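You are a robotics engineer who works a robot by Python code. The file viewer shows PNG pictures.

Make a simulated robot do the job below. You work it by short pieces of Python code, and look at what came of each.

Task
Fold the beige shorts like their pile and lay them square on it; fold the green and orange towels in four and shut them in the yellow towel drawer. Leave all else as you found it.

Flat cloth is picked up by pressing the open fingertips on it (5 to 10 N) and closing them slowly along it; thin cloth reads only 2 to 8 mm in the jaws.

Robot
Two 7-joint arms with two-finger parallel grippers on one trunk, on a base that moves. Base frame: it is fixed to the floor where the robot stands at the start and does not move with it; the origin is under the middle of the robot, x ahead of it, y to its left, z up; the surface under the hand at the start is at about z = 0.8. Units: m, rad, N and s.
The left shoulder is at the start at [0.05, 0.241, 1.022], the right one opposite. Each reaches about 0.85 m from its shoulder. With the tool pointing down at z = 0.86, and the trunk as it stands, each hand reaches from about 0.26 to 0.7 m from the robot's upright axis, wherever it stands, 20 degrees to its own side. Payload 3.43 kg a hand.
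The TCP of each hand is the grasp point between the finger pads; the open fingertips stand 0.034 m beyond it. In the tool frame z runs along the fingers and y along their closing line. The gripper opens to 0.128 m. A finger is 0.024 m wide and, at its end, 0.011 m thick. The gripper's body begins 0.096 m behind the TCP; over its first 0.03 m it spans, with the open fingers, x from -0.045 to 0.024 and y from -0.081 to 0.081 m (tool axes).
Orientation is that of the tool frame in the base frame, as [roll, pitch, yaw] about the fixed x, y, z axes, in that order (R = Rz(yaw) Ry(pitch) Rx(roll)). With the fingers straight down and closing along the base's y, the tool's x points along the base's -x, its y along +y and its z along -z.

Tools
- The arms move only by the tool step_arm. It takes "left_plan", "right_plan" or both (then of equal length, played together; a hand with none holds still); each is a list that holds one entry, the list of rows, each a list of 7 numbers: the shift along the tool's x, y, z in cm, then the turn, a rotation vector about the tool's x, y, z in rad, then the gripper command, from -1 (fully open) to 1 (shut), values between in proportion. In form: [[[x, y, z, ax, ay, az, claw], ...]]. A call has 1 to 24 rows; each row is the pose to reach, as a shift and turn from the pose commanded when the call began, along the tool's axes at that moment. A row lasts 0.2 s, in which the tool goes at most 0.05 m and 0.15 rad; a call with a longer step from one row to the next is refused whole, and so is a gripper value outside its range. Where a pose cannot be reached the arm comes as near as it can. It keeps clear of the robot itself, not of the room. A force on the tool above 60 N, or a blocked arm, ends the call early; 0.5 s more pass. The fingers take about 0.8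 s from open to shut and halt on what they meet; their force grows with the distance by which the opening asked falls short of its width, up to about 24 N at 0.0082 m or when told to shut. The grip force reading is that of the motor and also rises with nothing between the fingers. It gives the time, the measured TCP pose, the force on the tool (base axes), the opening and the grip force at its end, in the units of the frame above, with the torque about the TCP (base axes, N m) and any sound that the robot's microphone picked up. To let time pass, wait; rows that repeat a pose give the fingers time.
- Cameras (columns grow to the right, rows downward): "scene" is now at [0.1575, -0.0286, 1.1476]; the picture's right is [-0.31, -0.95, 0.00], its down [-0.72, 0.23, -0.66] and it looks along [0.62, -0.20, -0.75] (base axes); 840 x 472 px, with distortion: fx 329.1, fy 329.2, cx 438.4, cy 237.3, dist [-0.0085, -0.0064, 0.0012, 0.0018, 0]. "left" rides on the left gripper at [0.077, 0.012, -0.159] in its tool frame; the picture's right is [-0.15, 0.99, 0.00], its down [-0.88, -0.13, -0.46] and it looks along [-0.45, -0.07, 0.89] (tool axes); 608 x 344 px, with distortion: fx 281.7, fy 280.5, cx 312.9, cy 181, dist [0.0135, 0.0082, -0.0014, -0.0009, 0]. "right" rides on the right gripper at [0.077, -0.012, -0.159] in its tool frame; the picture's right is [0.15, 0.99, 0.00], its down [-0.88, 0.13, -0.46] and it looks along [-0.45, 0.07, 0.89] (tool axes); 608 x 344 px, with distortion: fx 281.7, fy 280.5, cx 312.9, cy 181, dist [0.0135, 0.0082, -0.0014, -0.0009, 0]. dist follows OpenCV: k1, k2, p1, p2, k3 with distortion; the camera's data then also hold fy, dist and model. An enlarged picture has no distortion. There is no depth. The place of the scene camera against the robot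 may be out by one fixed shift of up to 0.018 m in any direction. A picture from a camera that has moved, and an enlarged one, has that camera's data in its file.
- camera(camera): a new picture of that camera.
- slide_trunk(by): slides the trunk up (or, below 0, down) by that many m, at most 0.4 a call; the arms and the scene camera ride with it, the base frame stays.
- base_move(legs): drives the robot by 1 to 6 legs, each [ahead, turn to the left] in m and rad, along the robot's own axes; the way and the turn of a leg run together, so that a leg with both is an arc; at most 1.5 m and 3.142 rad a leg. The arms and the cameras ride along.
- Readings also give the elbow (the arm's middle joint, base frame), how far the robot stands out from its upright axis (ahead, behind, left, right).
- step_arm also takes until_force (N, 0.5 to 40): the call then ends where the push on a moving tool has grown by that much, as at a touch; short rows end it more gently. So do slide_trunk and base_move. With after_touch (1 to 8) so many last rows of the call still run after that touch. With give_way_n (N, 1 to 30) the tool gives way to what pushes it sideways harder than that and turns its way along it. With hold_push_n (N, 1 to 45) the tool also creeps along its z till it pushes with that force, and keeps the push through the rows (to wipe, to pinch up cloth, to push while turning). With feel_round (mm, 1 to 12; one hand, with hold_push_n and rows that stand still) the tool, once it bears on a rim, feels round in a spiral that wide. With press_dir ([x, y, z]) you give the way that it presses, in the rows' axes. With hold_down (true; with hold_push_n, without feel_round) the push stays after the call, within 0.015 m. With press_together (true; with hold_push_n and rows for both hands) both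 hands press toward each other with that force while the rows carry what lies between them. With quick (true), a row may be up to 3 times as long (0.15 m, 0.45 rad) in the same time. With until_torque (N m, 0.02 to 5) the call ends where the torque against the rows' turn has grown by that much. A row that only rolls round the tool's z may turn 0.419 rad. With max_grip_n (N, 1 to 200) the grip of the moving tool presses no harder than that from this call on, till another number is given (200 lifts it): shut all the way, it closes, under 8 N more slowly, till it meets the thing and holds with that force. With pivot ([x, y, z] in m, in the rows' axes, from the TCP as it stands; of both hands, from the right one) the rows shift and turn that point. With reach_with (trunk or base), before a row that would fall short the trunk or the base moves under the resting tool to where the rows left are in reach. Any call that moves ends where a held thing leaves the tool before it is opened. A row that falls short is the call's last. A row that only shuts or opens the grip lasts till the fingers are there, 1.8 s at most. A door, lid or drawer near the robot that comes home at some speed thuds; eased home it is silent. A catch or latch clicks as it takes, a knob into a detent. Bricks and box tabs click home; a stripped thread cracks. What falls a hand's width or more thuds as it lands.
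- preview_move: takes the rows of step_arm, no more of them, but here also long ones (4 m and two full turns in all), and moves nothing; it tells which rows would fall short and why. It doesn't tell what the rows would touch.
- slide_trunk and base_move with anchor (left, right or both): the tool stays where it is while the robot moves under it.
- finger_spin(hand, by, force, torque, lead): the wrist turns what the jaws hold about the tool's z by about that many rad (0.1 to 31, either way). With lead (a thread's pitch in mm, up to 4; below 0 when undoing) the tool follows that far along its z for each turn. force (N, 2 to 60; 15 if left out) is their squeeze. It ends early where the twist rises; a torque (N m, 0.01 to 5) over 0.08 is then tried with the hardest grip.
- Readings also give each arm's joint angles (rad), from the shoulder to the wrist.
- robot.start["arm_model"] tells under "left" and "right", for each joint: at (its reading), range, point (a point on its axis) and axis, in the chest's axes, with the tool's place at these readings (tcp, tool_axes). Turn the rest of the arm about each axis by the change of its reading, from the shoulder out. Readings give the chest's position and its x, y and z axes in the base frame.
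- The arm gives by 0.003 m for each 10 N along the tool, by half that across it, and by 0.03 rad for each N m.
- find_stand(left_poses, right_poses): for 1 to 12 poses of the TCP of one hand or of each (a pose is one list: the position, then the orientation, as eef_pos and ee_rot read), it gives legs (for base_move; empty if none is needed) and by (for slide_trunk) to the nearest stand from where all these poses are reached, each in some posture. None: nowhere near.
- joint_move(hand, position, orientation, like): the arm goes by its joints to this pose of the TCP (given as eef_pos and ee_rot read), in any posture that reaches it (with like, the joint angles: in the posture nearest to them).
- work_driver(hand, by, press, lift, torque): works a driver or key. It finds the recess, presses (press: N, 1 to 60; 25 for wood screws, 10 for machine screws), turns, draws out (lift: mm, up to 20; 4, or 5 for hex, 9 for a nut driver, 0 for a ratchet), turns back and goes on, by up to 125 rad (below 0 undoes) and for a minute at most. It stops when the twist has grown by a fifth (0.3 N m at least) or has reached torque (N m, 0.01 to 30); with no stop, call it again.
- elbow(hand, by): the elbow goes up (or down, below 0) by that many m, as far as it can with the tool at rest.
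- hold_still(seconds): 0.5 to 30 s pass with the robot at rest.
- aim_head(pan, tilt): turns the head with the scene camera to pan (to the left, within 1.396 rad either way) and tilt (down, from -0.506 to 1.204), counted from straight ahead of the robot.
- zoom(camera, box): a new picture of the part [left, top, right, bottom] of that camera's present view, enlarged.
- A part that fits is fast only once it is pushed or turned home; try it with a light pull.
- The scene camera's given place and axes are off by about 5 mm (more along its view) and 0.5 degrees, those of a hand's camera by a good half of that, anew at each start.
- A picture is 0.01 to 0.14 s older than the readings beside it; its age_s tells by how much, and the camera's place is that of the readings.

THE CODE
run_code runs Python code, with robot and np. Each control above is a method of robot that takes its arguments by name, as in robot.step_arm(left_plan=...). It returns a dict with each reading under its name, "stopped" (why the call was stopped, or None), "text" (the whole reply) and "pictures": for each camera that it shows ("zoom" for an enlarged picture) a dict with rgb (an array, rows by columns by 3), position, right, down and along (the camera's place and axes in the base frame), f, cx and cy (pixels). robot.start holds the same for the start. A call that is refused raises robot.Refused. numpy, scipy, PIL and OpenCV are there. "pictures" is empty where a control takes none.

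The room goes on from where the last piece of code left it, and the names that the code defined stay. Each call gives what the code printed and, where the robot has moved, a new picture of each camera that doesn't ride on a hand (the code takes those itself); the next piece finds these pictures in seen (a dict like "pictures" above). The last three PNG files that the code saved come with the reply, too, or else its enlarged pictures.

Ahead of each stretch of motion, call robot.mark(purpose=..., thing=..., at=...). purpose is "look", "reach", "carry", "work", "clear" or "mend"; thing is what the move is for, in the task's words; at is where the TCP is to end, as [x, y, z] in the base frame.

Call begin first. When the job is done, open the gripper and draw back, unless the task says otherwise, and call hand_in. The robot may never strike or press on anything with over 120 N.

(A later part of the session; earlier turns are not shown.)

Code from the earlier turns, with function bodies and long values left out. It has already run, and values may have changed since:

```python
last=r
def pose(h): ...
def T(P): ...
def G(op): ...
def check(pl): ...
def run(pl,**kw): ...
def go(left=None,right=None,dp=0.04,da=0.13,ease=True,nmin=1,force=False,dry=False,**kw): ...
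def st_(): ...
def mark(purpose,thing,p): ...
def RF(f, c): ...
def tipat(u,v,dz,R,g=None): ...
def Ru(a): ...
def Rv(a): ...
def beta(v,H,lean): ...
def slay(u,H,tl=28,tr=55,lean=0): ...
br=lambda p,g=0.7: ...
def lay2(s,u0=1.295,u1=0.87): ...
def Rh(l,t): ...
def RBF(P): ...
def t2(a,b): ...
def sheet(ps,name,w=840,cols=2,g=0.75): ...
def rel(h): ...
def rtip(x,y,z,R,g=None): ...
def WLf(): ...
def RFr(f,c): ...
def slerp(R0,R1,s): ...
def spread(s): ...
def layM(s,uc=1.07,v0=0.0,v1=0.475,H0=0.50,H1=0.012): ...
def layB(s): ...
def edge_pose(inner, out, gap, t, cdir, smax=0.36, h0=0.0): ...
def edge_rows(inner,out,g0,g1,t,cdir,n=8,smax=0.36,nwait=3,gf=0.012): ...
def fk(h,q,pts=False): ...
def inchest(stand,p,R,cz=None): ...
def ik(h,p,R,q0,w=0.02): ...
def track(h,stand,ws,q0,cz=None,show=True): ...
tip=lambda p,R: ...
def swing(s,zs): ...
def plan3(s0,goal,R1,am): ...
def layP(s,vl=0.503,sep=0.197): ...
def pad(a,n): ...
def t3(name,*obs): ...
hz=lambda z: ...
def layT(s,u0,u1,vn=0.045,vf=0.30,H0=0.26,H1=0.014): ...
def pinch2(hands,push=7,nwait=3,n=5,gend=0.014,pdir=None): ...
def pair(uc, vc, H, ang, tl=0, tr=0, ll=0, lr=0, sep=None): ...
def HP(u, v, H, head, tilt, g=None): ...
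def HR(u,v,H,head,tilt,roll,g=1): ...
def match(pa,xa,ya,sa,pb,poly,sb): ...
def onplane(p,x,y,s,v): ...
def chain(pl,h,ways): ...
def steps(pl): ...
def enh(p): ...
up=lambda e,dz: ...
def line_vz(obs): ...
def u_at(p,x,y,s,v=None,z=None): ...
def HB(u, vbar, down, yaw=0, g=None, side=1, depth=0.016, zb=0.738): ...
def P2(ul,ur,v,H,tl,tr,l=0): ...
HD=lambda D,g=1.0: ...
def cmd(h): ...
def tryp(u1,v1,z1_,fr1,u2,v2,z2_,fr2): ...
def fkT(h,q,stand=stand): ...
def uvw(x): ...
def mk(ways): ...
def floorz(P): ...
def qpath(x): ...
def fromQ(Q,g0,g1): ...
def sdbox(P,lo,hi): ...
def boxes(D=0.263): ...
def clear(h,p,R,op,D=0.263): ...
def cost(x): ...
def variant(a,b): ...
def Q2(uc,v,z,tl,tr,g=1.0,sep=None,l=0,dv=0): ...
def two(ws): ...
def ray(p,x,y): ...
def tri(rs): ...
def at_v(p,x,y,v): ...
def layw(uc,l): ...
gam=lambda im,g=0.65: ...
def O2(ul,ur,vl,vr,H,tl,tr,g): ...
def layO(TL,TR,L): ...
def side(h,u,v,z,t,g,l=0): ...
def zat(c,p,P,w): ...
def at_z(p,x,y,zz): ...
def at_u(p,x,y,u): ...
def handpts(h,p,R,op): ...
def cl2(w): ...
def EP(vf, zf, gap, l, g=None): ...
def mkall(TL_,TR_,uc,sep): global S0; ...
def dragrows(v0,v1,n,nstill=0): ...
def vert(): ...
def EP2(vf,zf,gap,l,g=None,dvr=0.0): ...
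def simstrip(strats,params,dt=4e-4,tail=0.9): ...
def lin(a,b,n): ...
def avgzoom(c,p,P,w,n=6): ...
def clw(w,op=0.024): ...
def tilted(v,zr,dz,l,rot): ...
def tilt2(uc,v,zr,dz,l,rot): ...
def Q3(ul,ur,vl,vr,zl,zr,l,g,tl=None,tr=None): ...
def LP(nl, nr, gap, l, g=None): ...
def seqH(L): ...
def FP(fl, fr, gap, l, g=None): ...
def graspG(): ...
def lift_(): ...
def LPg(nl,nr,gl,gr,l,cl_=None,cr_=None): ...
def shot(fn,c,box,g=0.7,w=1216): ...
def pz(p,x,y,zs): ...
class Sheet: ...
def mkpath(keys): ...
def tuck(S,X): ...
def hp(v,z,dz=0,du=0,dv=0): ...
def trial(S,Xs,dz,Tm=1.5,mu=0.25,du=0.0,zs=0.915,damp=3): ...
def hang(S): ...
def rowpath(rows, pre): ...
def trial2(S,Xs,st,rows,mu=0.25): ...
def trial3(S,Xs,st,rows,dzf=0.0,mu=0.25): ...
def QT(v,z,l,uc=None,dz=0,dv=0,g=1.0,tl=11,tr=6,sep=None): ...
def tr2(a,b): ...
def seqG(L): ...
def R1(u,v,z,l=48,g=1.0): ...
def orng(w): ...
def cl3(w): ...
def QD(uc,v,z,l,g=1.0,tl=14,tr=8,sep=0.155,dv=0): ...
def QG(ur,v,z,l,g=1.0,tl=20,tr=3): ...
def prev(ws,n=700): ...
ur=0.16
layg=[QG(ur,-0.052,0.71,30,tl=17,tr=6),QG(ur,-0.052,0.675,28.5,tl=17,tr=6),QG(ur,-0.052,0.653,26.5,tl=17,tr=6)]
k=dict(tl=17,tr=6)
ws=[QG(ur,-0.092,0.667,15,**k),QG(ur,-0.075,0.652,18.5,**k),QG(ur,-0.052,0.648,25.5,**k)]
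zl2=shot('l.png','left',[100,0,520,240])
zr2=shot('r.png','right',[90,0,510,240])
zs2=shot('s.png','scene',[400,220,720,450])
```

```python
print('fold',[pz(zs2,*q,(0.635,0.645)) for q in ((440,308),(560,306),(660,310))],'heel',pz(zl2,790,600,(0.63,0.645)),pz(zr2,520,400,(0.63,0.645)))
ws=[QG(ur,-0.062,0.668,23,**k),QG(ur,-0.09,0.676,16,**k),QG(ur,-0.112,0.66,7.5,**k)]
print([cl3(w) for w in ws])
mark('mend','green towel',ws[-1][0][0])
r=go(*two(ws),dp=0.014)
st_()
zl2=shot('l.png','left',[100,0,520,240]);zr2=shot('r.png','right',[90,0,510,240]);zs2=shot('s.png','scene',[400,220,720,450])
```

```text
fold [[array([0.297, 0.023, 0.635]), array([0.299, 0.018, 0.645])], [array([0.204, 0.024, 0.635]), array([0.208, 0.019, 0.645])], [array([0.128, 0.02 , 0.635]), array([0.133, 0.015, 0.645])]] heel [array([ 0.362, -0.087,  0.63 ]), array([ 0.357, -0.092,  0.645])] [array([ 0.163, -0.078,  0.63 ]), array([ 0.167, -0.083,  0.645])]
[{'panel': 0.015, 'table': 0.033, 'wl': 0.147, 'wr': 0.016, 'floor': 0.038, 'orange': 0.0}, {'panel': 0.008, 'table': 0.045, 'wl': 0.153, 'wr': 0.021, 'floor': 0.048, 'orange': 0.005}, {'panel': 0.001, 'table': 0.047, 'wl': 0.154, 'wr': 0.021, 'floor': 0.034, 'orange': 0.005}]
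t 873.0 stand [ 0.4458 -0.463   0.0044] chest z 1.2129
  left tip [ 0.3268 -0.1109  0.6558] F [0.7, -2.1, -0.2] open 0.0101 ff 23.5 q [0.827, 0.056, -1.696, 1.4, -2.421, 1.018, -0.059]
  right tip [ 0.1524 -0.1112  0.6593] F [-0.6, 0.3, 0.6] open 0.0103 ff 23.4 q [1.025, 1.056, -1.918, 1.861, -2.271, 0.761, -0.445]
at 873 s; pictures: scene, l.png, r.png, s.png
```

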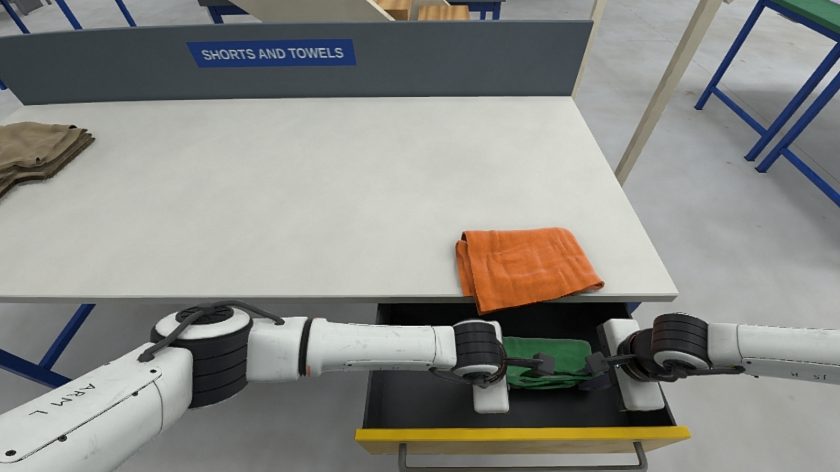

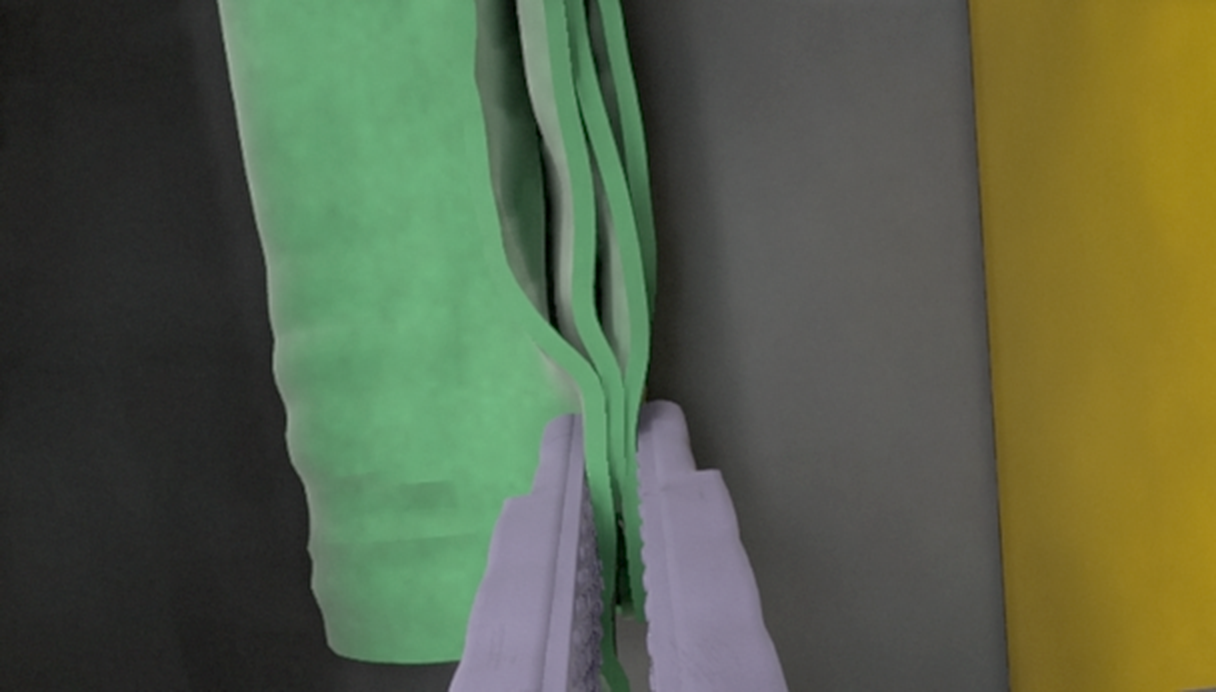

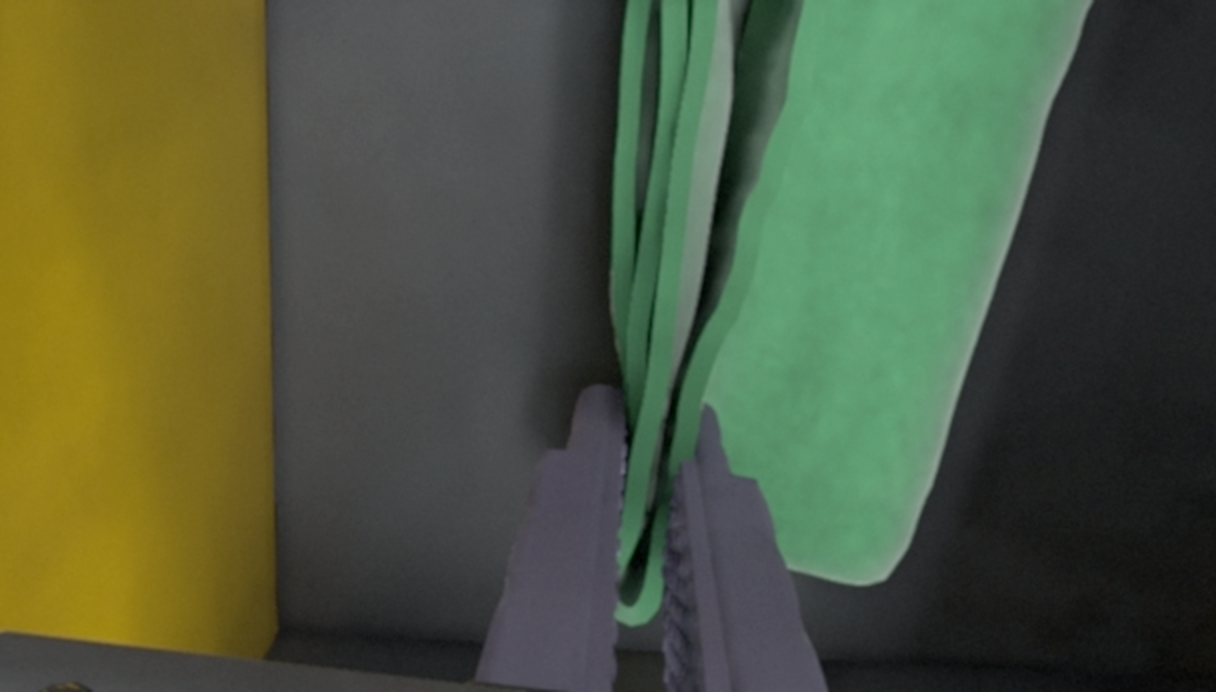

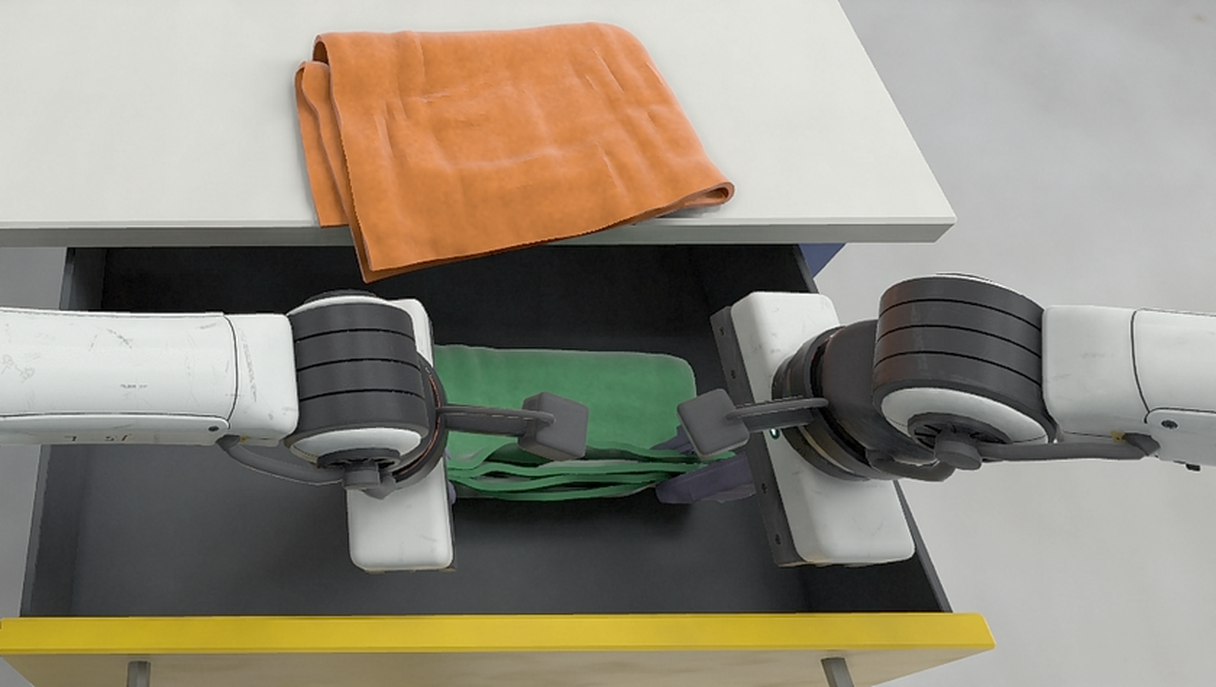

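```python
g_=G(0.036)
ws=[QG(ur,-0.116,0.66,6,g_,**k),QG(ur,-0.121,0.66,4.5,g_,**k),QG(ur,-0.128,0.66,2,g_,**k),QG(ur,-0.138,0.66,-1,g_,**k),QG(ur,-0.149,0.662,-3,g_,**k),QG(ur,-0.158,0.666,-5,g_,**k),QG(ur,-0.162,0.672,-5,g_,**k)]
print([cl3(w) for w in ws[::2]])
pl={'left':[w[0] for w in ws],'right':[w[1] for w in ws]};print(check(pl))
mark('clear','green towel',ws[-1][0][0])
r=run(pl)
st_()
zl2=shot('l.png','left',[100,0,520,240]);zr2=shot('r.png','right',[90,0,510,240]);zs2=shot('s.png','scene',[400,220,720,450])
```

```text
[{'panel': 0.0, 'table': 0.048, 'wl': 0.154, 'wr': 0.023, 'floor': 0.033, 'orange': 0.005}, {'panel': 0.004, 'table': 0.051, 'wl': 0.156, 'wr': 0.028, 'floor': 0.035, 'orange': 0.007}, {'panel': 0.013, 'table': 0.06, 'wl': 0.156, 'wr': 0.028, 'floor': 0.037, 'orange': 0.014}, {'panel': 0.013, 'table': 0.069, 'wl': 0.158, 'wr': 0.033, 'floor': 0.046, 'orange': 0.022}]
every row is in reach
t 875.1 stand [ 0.4458 -0.463   0.0044] chest z 1.2129
  left tip [ 0.3271 -0.1615  0.6677] F [0.2, -2.3, -0.9] open 0.036 ff 0.1 q [0.826, 0.063, -1.644, 1.415, -2.168, 1.089, -0.147]
  right tip [ 0.1524 -0.1612  0.6708] F [-0.8, 0.3, 0.8] open 0.0364 ff 0.0 q [1.075, 1.065, -1.932, 1.876, -1.977, 0.89, -0.609]
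at 875 s; pictures: scene, l.png, r.png, s.png
```

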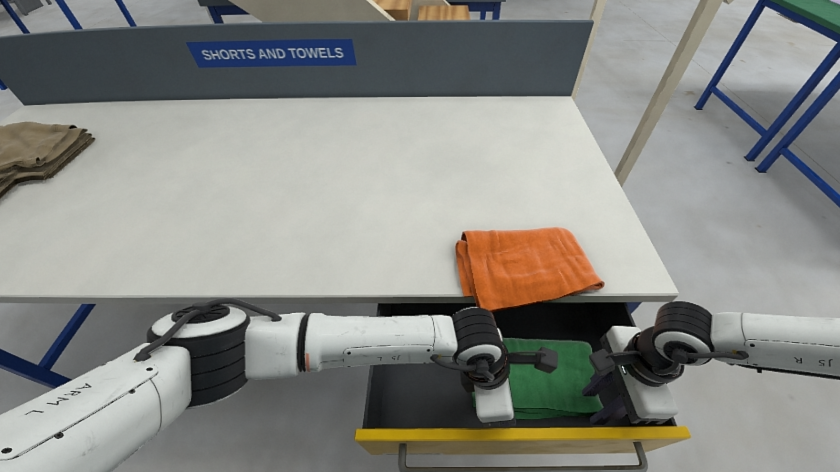

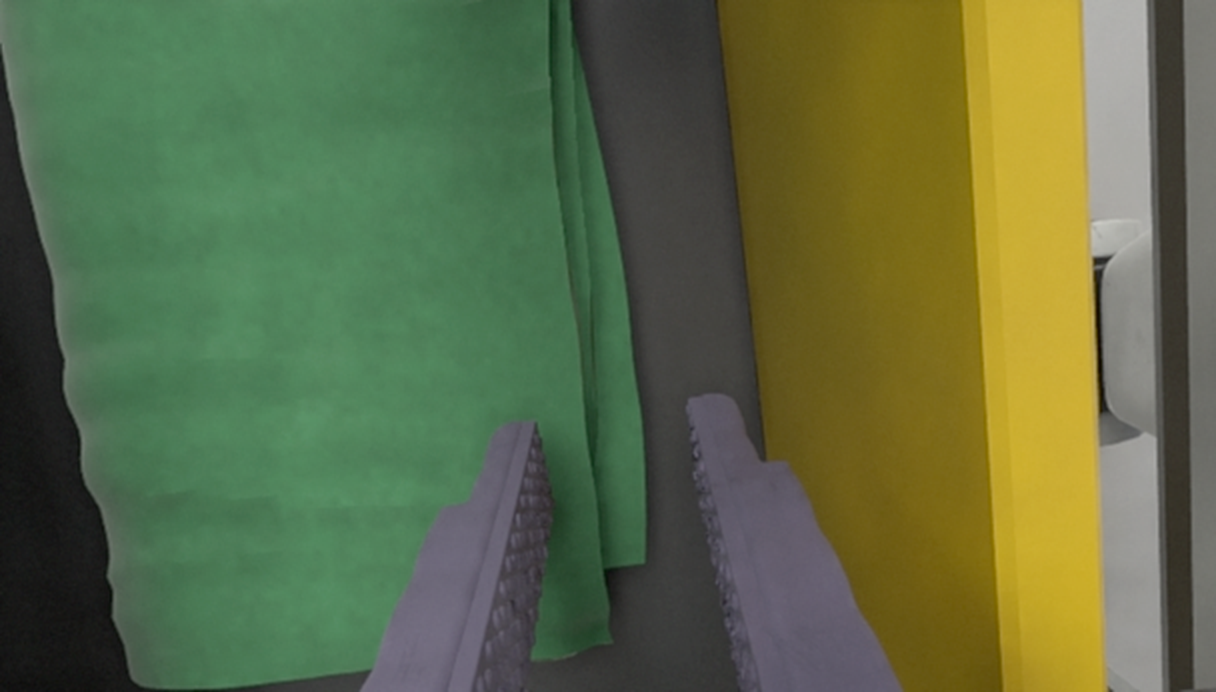

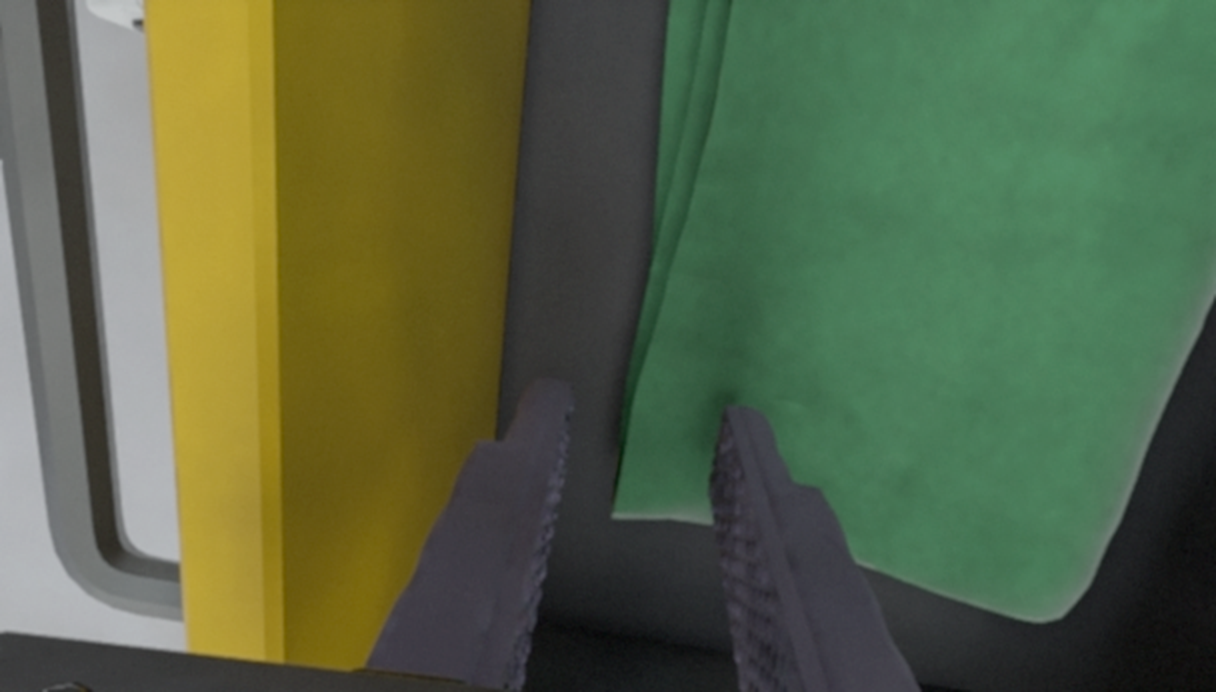

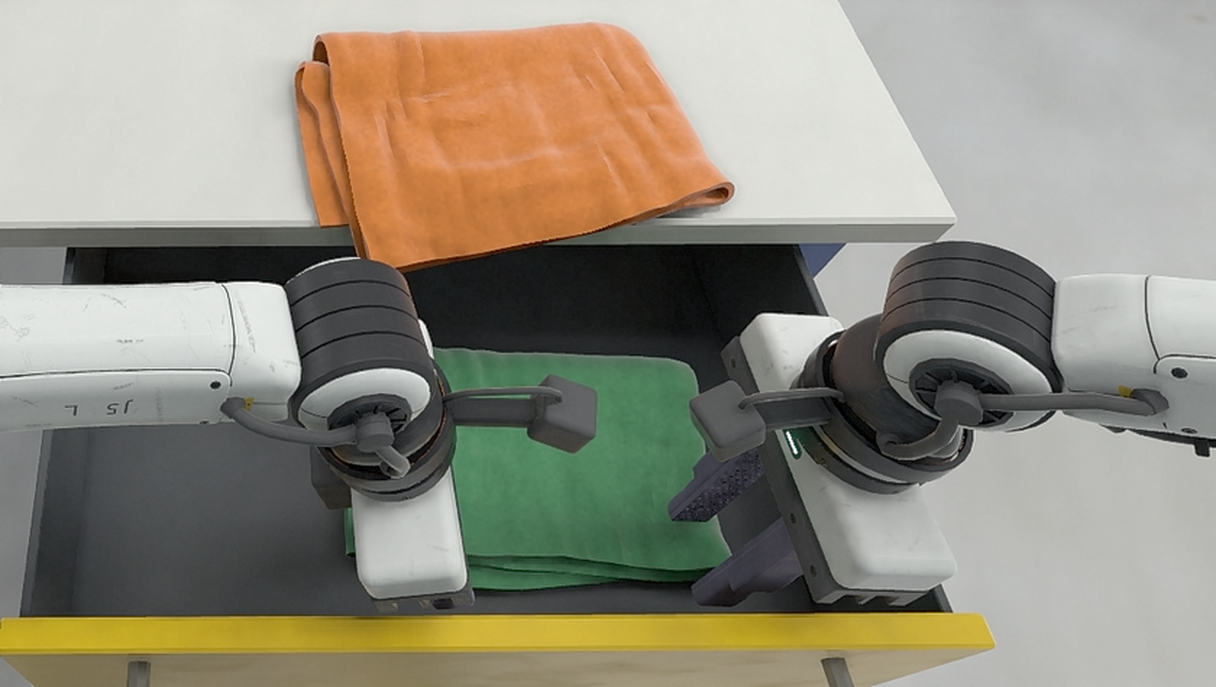

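```python
print('fold',[pz(zs2,*q,(0.642,)) for q in ((440,350),(560,355),(690,365))])
print('L',[pz(zl2,*q,(zz,)) for q,zz in (((645,563),0.625),((610,641),0.635),((135,684),0.635),((640,400),0.625),((575,50),0.625),((550,50),0.635))])
print('R',[pz(zr2,*q,(zz,)) for q,zz in (((613,515),0.635),((1045,620),0.635))])
UL,UR=0.345,0.18;TL,TR=3,14
ws=[Q3(0.318,0.163,-0.158,-0.158,0.73,0.73,0,G(0.04),15,7),Q3(0.33,0.172,-0.125,-0.12,0.80,0.805,22,G(0.055),9,11),LP((-0.085,0.79),(-0.06,0.80),0.06,44)]
print([cl3(w) for w in ws]);print(prev(ws))
mark('reach','orange towel',ws[-1][0][0])
r=go(*two(ws),dp=0.03)
st_()
zl2=shot('l.png','left',[100,0,520,240]);zr2=shot('r.png','right',[90,0,510,240]);zs2=shot('s.png','scene',[420,200,680,430])
```

```text
fold [[array([ 0.303, -0.014,  0.642])], [array([ 0.215, -0.019,  0.642])], [array([ 0.122, -0.027,  0.642])]]
L [[array([ 0.358, -0.167,  0.625])], [array([ 0.379, -0.152,  0.635])], [array([ 0.37 , -0.006,  0.635])], [array([ 0.307, -0.172,  0.625])], [array([ 0.205, -0.167,  0.625])], [array([ 0.208, -0.16 ,  0.635])]]
R [[array([ 0.123, -0.167,  0.635])], [array([ 0.111, -0.029,  0.635])]]
[{'panel': 0.017, 'table': 0.089, 'wl': 0.182, 'wr': 0.062, 'floor': 0.107, 'orange': 0.039}, {'panel': 0.053, 'table': 0.086, 'wl': 0.206, 'wr': 0.08, 'floor': 0.164, 'orange': 0.044}, {'panel': 0.082, 'table': 0.043, 'wl': 0.182, 'wr': 0.088, 'floor': 0.162, 'orange': 0.006}]
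every row is in reach
t 880.6 stand [ 0.4458 -0.463   0.0044] chest z 1.2142
  left tip [ 0.3478 -0.0625  0.8102] F [-1.5, -2.1, 0.7] open 0.0599 ff 0.1 q [1.21, -0.15, -2.019, 1.761, -2.704, 1.635, 0.548]
  right tip [ 0.1682 -0.0358  0.8182] F [-1.6, 2.8, 1.4] open 0.0603 ff 0.1 q [-0.464, 0.726, -0.014, 2.269, -2.623, 0.845, -1.182]
at 881 s; pictures: scene, l.png, r.png, s.png
```

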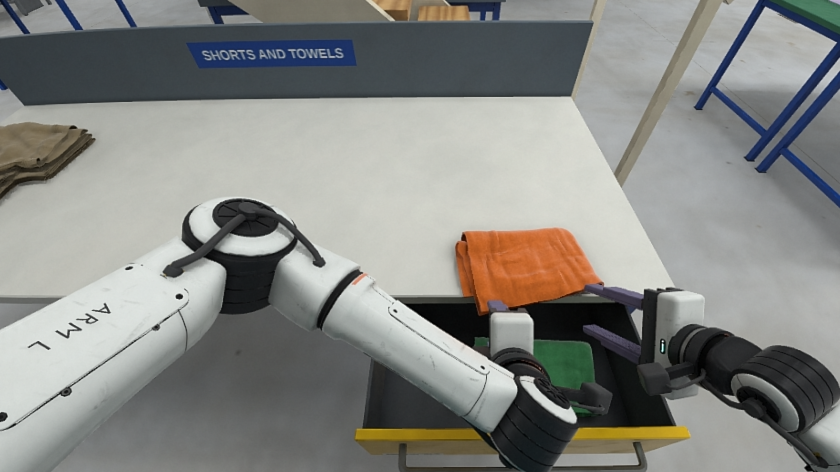

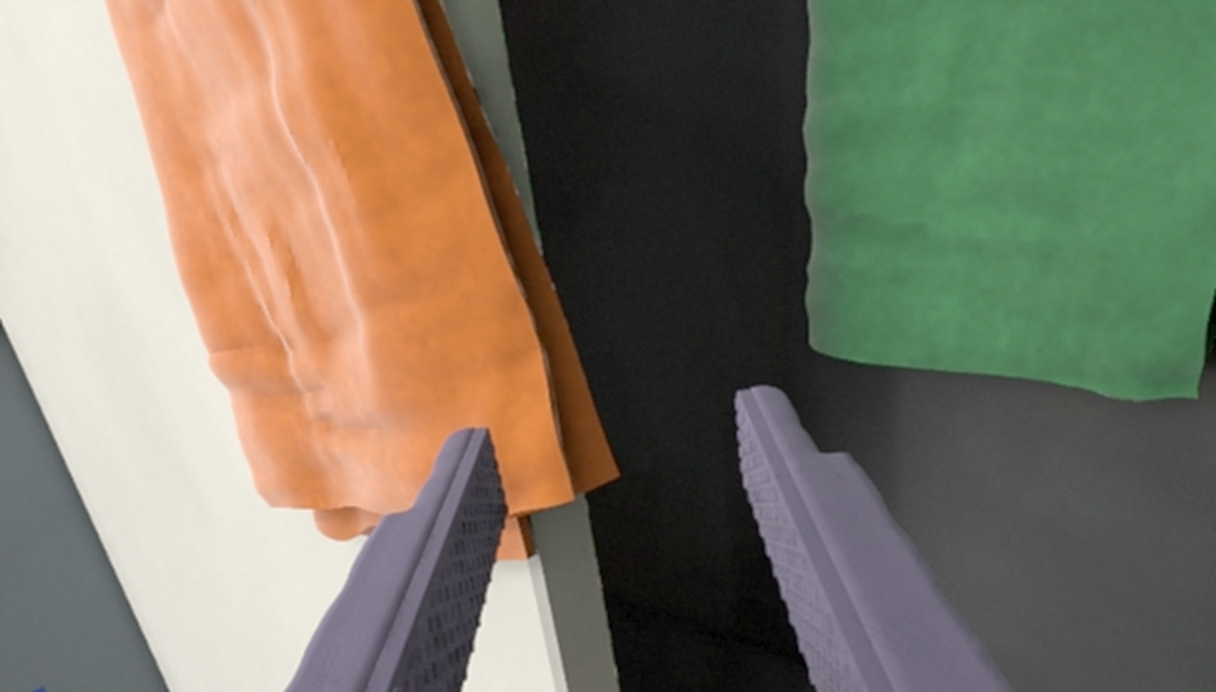

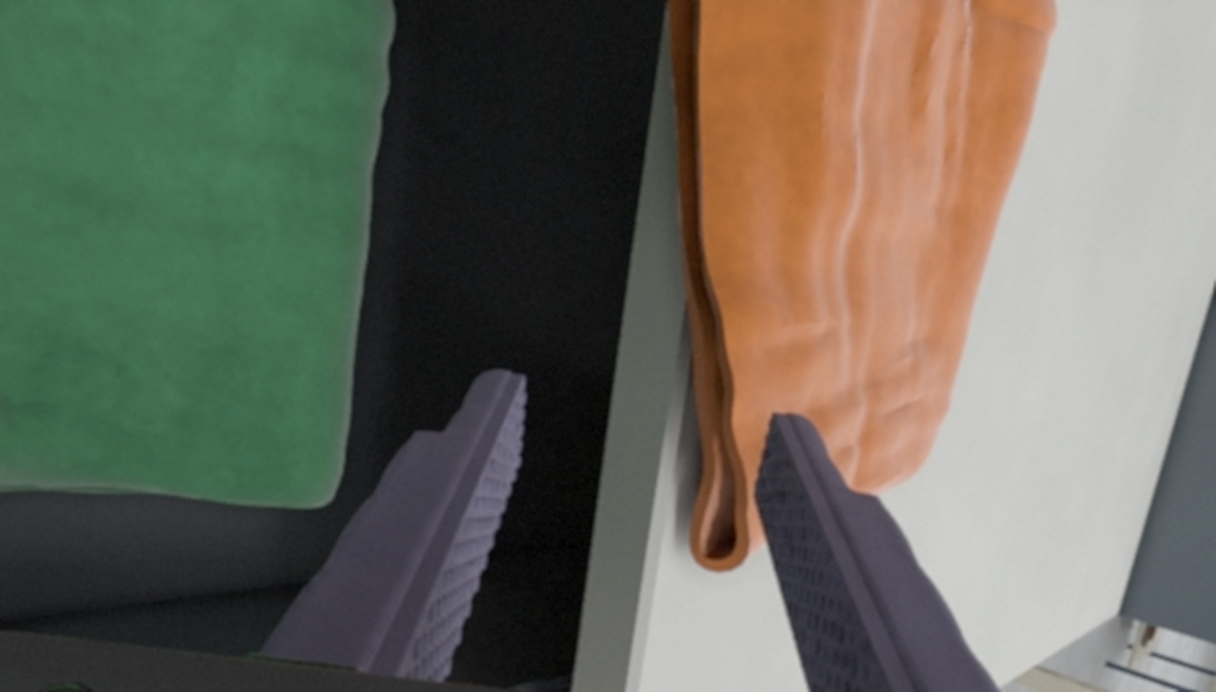

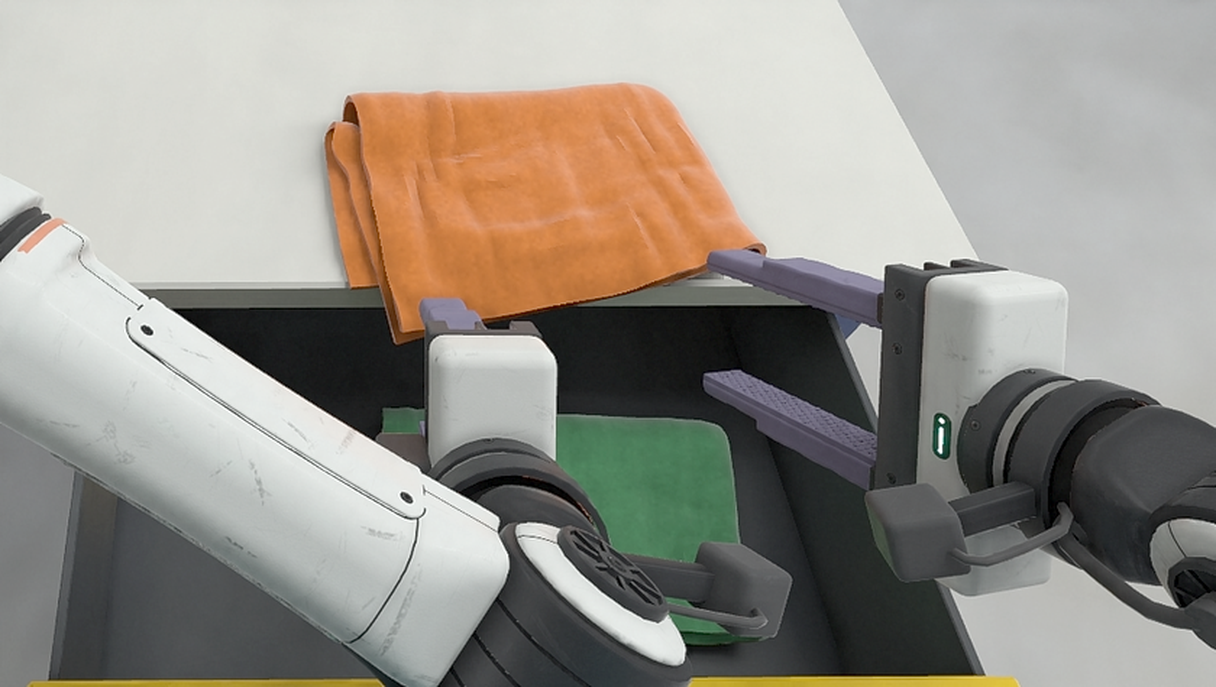

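```python
print('inner corner',tr2((zs2,397,343),(zl2,619,477)),'outer corner',tr2((zs2,402,334),(zl2,573,498)),'low',tr2((zs2,351,287),(zl2,530,558)))
print('R inner hem',[pz(zr2,*q,(0.803,0.808)) for q in ((668,0),(685,290),(700,450),(692,540))])
print('spine',tr2((zs2,766,248),(zr2,715,568)))
print('L inner hem',[pz(zl2,*q,(0.795,0.802)) for q in ((440,0),(520,200),(575,350))])
print('fold',[pz(zs2,*q,(0.82,)) for q in ((350,95),(500,92),(630,84),(665,95))],'right edge',[pz(zs2,*q,(0.815,)) for q in ((690,135),(720,185),(745,225))])
```

```text
inner corner (array([ 0.371 , -0.03  ,  0.7814]), 0.0002) outer corner (array([ 0.3695, -0.0339,  0.8031]), 0.0013) low (array([ 0.3985, -0.0014,  0.8009]), 0.0004)
R inner hem [[array([ 0.282, -0.032,  0.803]), array([ 0.28 , -0.037,  0.808])], [array([ 0.217, -0.009,  0.803]), array([ 0.217, -0.015,  0.808])], [array([0.172, 0.009, 0.803]), array([0.173, 0.002, 0.808])], [array([0.142, 0.012, 0.803]), array([0.144, 0.006, 0.808])]]
spine (array([0.134 , 0.0229, 0.805 ]), 0.0019)
L inner hem [[array([ 0.236, -0.005,  0.795]), array([ 0.238, -0.015,  0.802])], [array([ 0.286, -0.023,  0.795]), array([ 0.286, -0.032,  0.802])], [array([ 0.327, -0.035,  0.795]), array([ 0.324, -0.043,  0.802])]]
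fold [[array([0.393, 0.139, 0.82 ])], [array([0.288, 0.141, 0.82 ])], [array([0.196, 0.148, 0.82 ])], [array([0.174, 0.137, 0.82 ])]] right edge [[array([0.164, 0.106, 0.815])], [array([0.156, 0.064, 0.815])], [array([0.15 , 0.033, 0.815])]]
at 881 s; pictures: none, as the robot has not moved
```

```python
UR=0.195
def RP(v,z,gap,l=44,g=None): return LP((-0.085,0.79),(v,z),gap,l,g)[1]
ws=[RP(-0.045,0.783,0.09,g=G(0.11)),RP(-0.014,0.76,0.11),RP(-0.009,0.745,0.11),RP(-0.009,0.7345,0.11)]
for e in ws+[RP(-0.046,0.7345,0.11)]: print({k:round(float(v),3) for k,v in clear('right',e[0],e[1],0.11).items()})
go(right=ws+[RP(-0.046,0.7345,0.11)],dry=True)
mark('work','orange towel',ws[-1][0])
r=go(right=ws,dp=0.014)
print(last['right_ft_force'],last['right_opening'])
p,R=pose('right');t_=tip(p,R);print([T(t_+R[:,1]*s*last['right_opening']/2+R[:,0]*x*0.012).round(4) for s in(-1,1) for x in(-1,1)])
zr2=shot('r.png','right',[90,0,510,240])
```

```text
{'panel': 0.093, 'wr': 0.087, 'wl': 0.35, 'bar': 0.146, 'table': 0.05, 'floor': 0.146}
{'panel': 0.109, 'wr': 0.072, 'wl': 0.346, 'bar': 0.164, 'table': 0.016, 'floor': 0.13}
{'panel': 0.102, 'wr': 0.06, 'wl': 0.34, 'bar': 0.157, 'table': 0.021, 'floor': 0.115}
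{'panel': 0.095, 'wr': 0.051, 'wl': 0.336, 'bar': 0.15, 'table': 0.01, 'floor': 0.104}
{'panel': 0.068, 'wr': 0.051, 'wl': 0.336, 'bar': 0.124, 'table': 0.01, 'floor': 0.104}
5 rows: every row is in reach
[-3.0, 2.3, 5.3] 0.1103
[array([ 0.1836, -0.0048,  0.7333]), array([ 0.2069, -0.0089,  0.7374]), array([0.1838, 0.0727, 0.8119]), array([0.2071, 0.0685, 0.8159])]
at 883 s; pictures: scene, r.png
```

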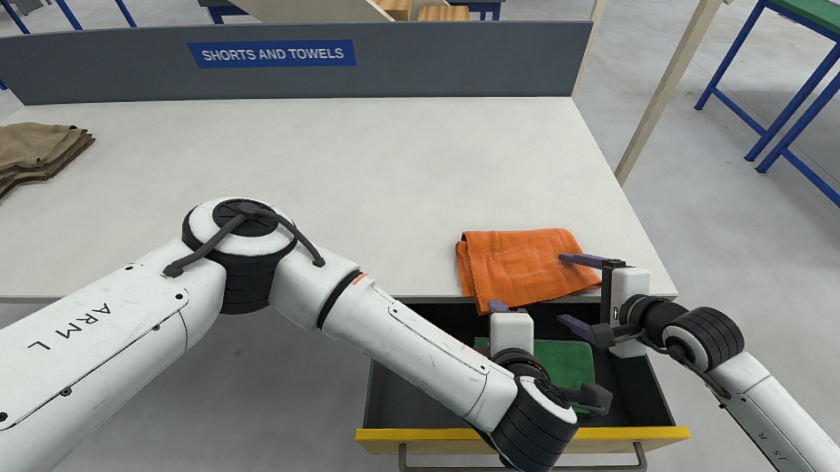

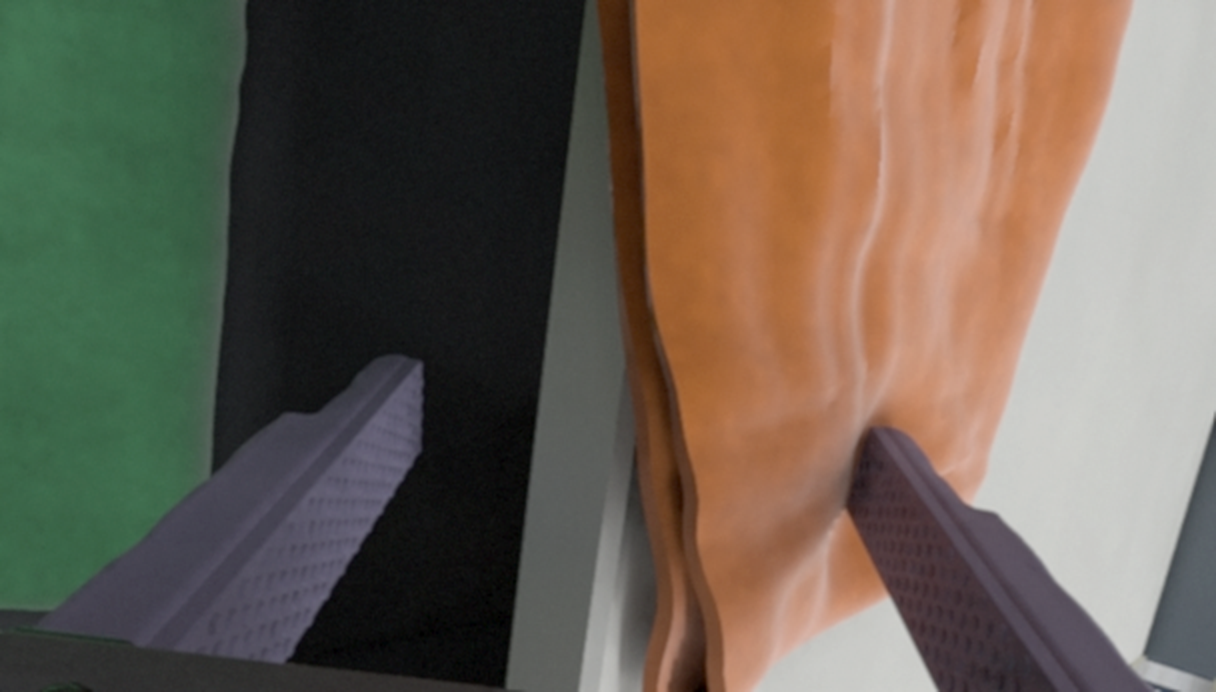

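```python
ws=[RP(-0.044,0.7345,0.11),RP(-0.045,0.752,0.11)]
mark('work','orange towel',ws[-1][0])
r=go(right=ws,dp=0.012)
st_()
zl2=shot('l.png','left',[100,0,520,240]);zr2=shot('r.png','right',[90,0,510,280]);zs2=shot('s.png','scene',[420,200,680,350])
```

```text
t 883.9 stand [ 0.4458 -0.463   0.0044] chest z 1.2141
  left tip [ 0.3477 -0.0629  0.8103] F [-1.5, -2.2, 0.6] open 0.0599 ff 0.1 q [1.208, -0.15, -2.018, 1.761, -2.702, 1.635, 0.546]
  right tip [ 0.1838 -0.0032  0.7875] F [-2.0, 1.0, 1.0] open 0.11 ff 0.0 q [-0.302, 0.658, -0.154, 2.117, -2.679, 0.829, -1.199]
at 884 s; pictures: scene, l.png, r.png, s.png
```

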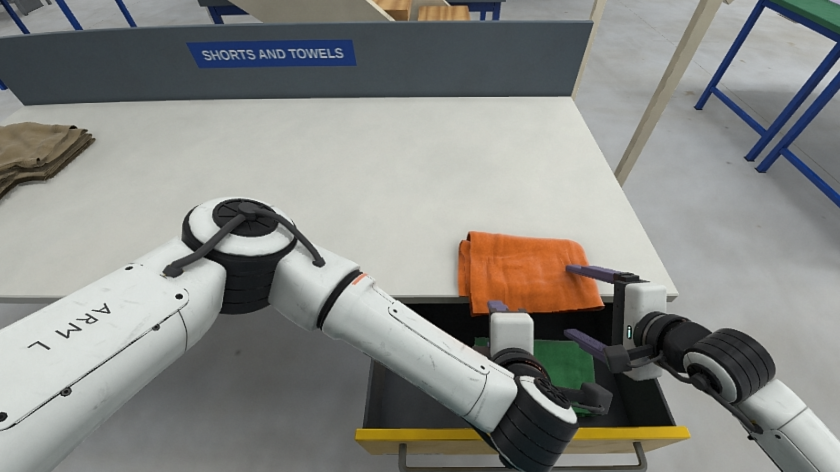

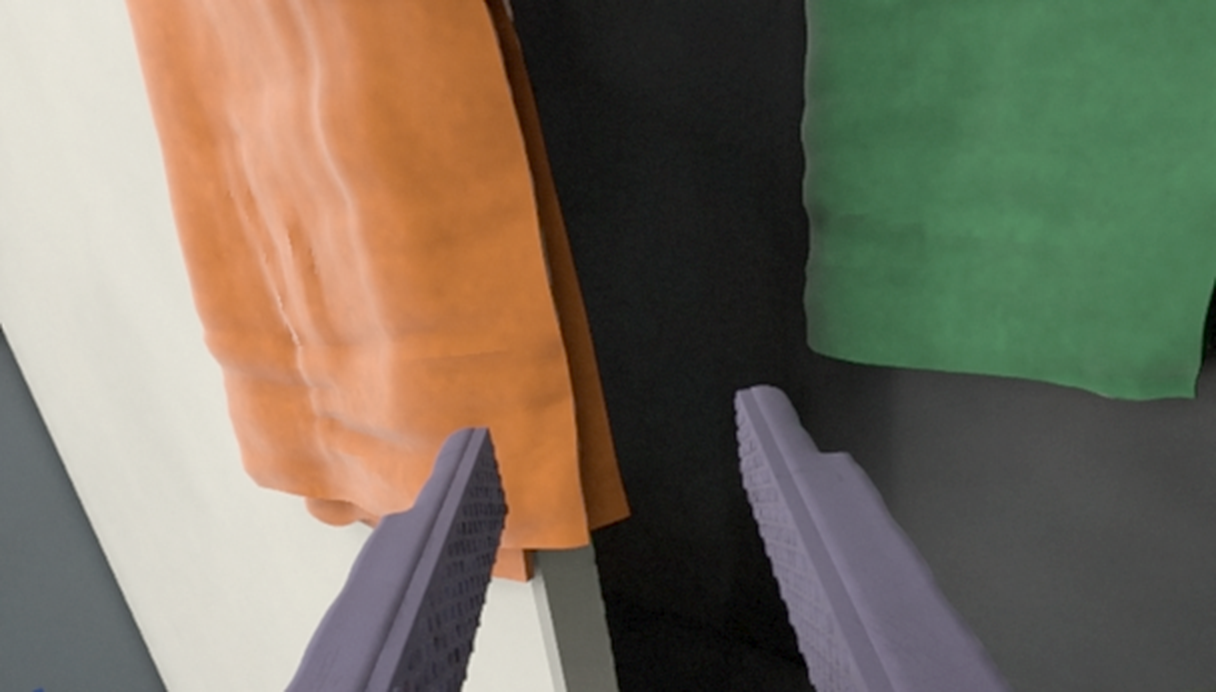

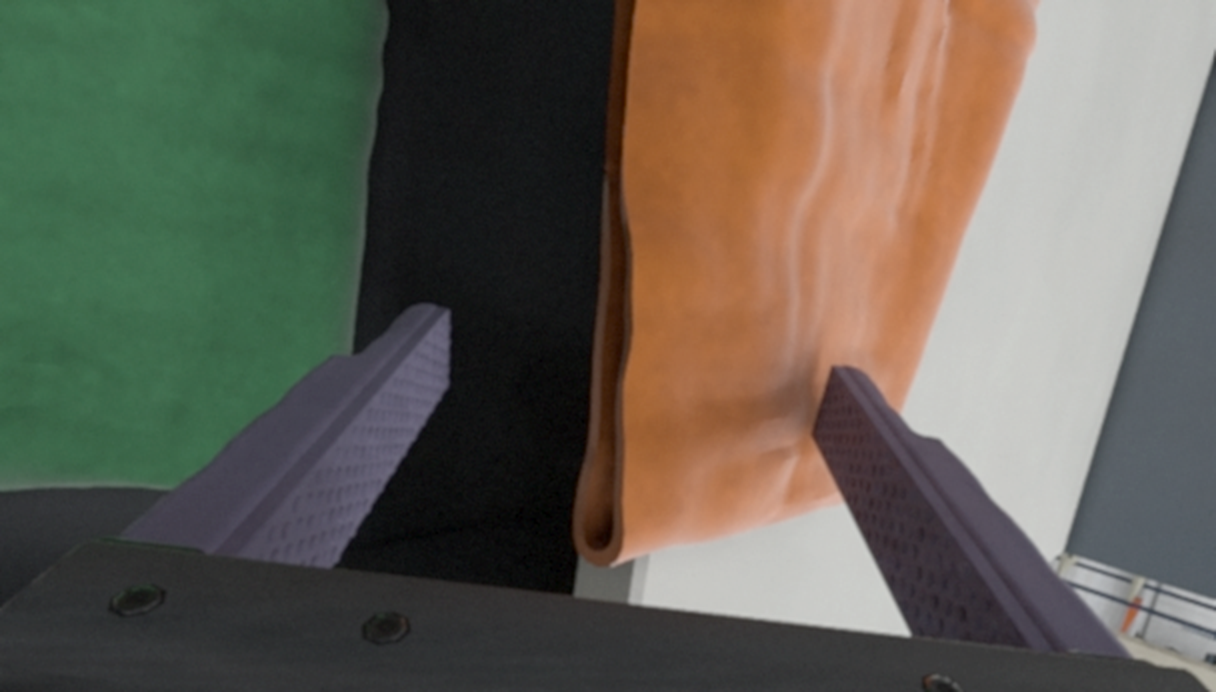

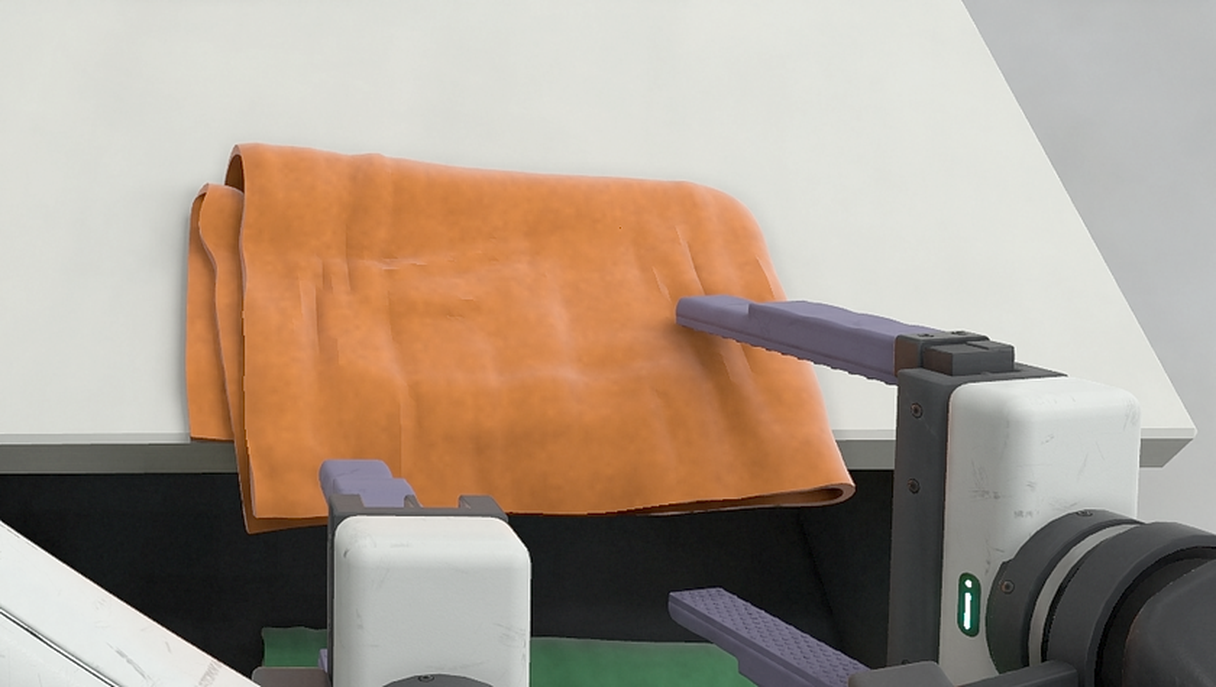

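```python
print('inner corner',tr2((zs2,247,533),(zl2,629,516)),'outer corner',tr2((zs2,255,517),(zl2,588,546)),'low',tr2((zs2,191,440),(zl2,530,580)))
print('spine',tr2((zs2,856,489),(zr2,598,563)))
for q in ((835,503),(760,507),(650,515),(550,515),(320,526)): print('S',q,pz(zs2,*q,(0.775,0.785,0.795)))
for q in ((574,515),(592,380),(604,180),(613,0)): print('R',q,pz(zr2,*q,(0.775,0.785,0.795)))
for q in ((600,380),(570,240),(515,20)): print('L',q,pz(zl2,*q,(0.775,0.785,0.795)))
```

```text
inner corner (array([ 0.3858, -0.0307,  0.7792]), 0.0003) outer corner (array([ 0.3847, -0.0359,  0.8028]), 0.0003) low (array([ 0.4075, -0.0005,  0.8012]), 0.0008)
spine (array([ 0.1471, -0.0256,  0.8031]), 0.0024)
S (835, 503) [array([ 0.145, -0.017,  0.775]), array([ 0.15 , -0.022,  0.785]), array([ 0.156, -0.028,  0.795])]
S (760, 507) [array([ 0.176, -0.019,  0.775]), array([ 0.181, -0.024,  0.785]), array([ 0.186, -0.029,  0.795])]
S (650, 515) [array([ 0.221, -0.022,  0.775]), array([ 0.225, -0.027,  0.785]), array([ 0.23 , -0.032,  0.795])]
S (550, 515) [array([ 0.262, -0.022,  0.775]), array([ 0.265, -0.027,  0.785]), array([ 0.269, -0.032,  0.795])]
S (320, 526) [array([ 0.356, -0.026,  0.775]), array([ 0.357, -0.031,  0.785]), array([ 0.359, -0.036,  0.795])]
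R (574, 515) [array([ 0.146, -0.009,  0.775]), array([ 0.151, -0.019,  0.785]), array([ 0.156, -0.028,  0.795])]
R (592, 380) [array([ 0.19 , -0.009,  0.775]), array([ 0.192, -0.018,  0.785]), array([ 0.194, -0.028,  0.795])]
R (604, 180) [array([ 0.247, -0.014,  0.775]), array([ 0.245, -0.023,  0.785]), array([ 0.243, -0.033,  0.795])]
R (613, 0) [array([ 0.29 , -0.019,  0.775]), array([ 0.286, -0.028,  0.785]), array([ 0.281, -0.037,  0.795])]
L (600, 380) [array([ 0.342, -0.022,  0.775]), array([ 0.338, -0.033,  0.785]), array([ 0.334, -0.044,  0.795])]
L (570, 240) [array([ 0.3  , -0.019,  0.775]), array([ 0.298, -0.03 ,  0.785]), array([ 0.297, -0.041,  0.795])]
L (515, 20) [array([ 0.242, -0.011,  0.775]), array([ 0.244, -0.023,  0.785]), array([ 0.246, -0.034,  0.795])]
at 884 s; pictures: none, as the robot has not moved
```

```python
UL,UR=0.356,0.187;TL,TR=4,13;L_=45
ws=[LP((-0.05,0.757),(-0.028,0.758),0.11,L_),LP((-0.010,0.752),(-0.008,0.764),0.11,L_),LP((-0.016,0.778),(-0.010,0.786),0.09,L_,G(0.08)),LP((-0.012,0.80),(-0.006,0.804),0.06,L_,G(0.045))]
print([cl2(w) for w in ws])
mark('reach','orange towel',ws[-1][0][0])
go(*two(ws),dp=0.013,dry=True)
r=go(*two(ws),dp=0.013)
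st_()
zl2=shot('l.png','left',[200,60,440,240],g=0.6);zr2=shot('r.png','right',[190,60,430,240],g=0.6);zs2=shot('s.png','scene',[420,200,680,350])
```

```text
[{'panel': 0.08, 'table': 0.029, 'wr': 0.067, 'floor': 0.128}, {'panel': 0.106, 'table': 0.009, 'wr': 0.073, 'floor': 0.124}, {'panel': 0.11, 'table': 0.004, 'wr': 0.086, 'floor': 0.153}, {'panel': 0.114, 'table': 0.006, 'wr': 0.093, 'floor': 0.177}]
11 rows: every row is in reach
t 887.2 stand [ 0.4458 -0.463   0.0044] chest z 1.2142
  left tip [0.36   0.0099 0.8203] F [0.0, -2.9, -1.1] open 0.045 ff 0.1 q [1.288, -0.056, -1.991, 1.682, -2.693, 1.457, 0.452]
  right tip [0.1756 0.017  0.8229] F [-1.1, 2.5, 0.0] open 0.0455 ff 0.1 q [-0.218, 0.686, -0.136, 2.157, -2.653, 0.932, -1.166]
at 888 s; pictures: scene, l.png, r.png, s.png
```

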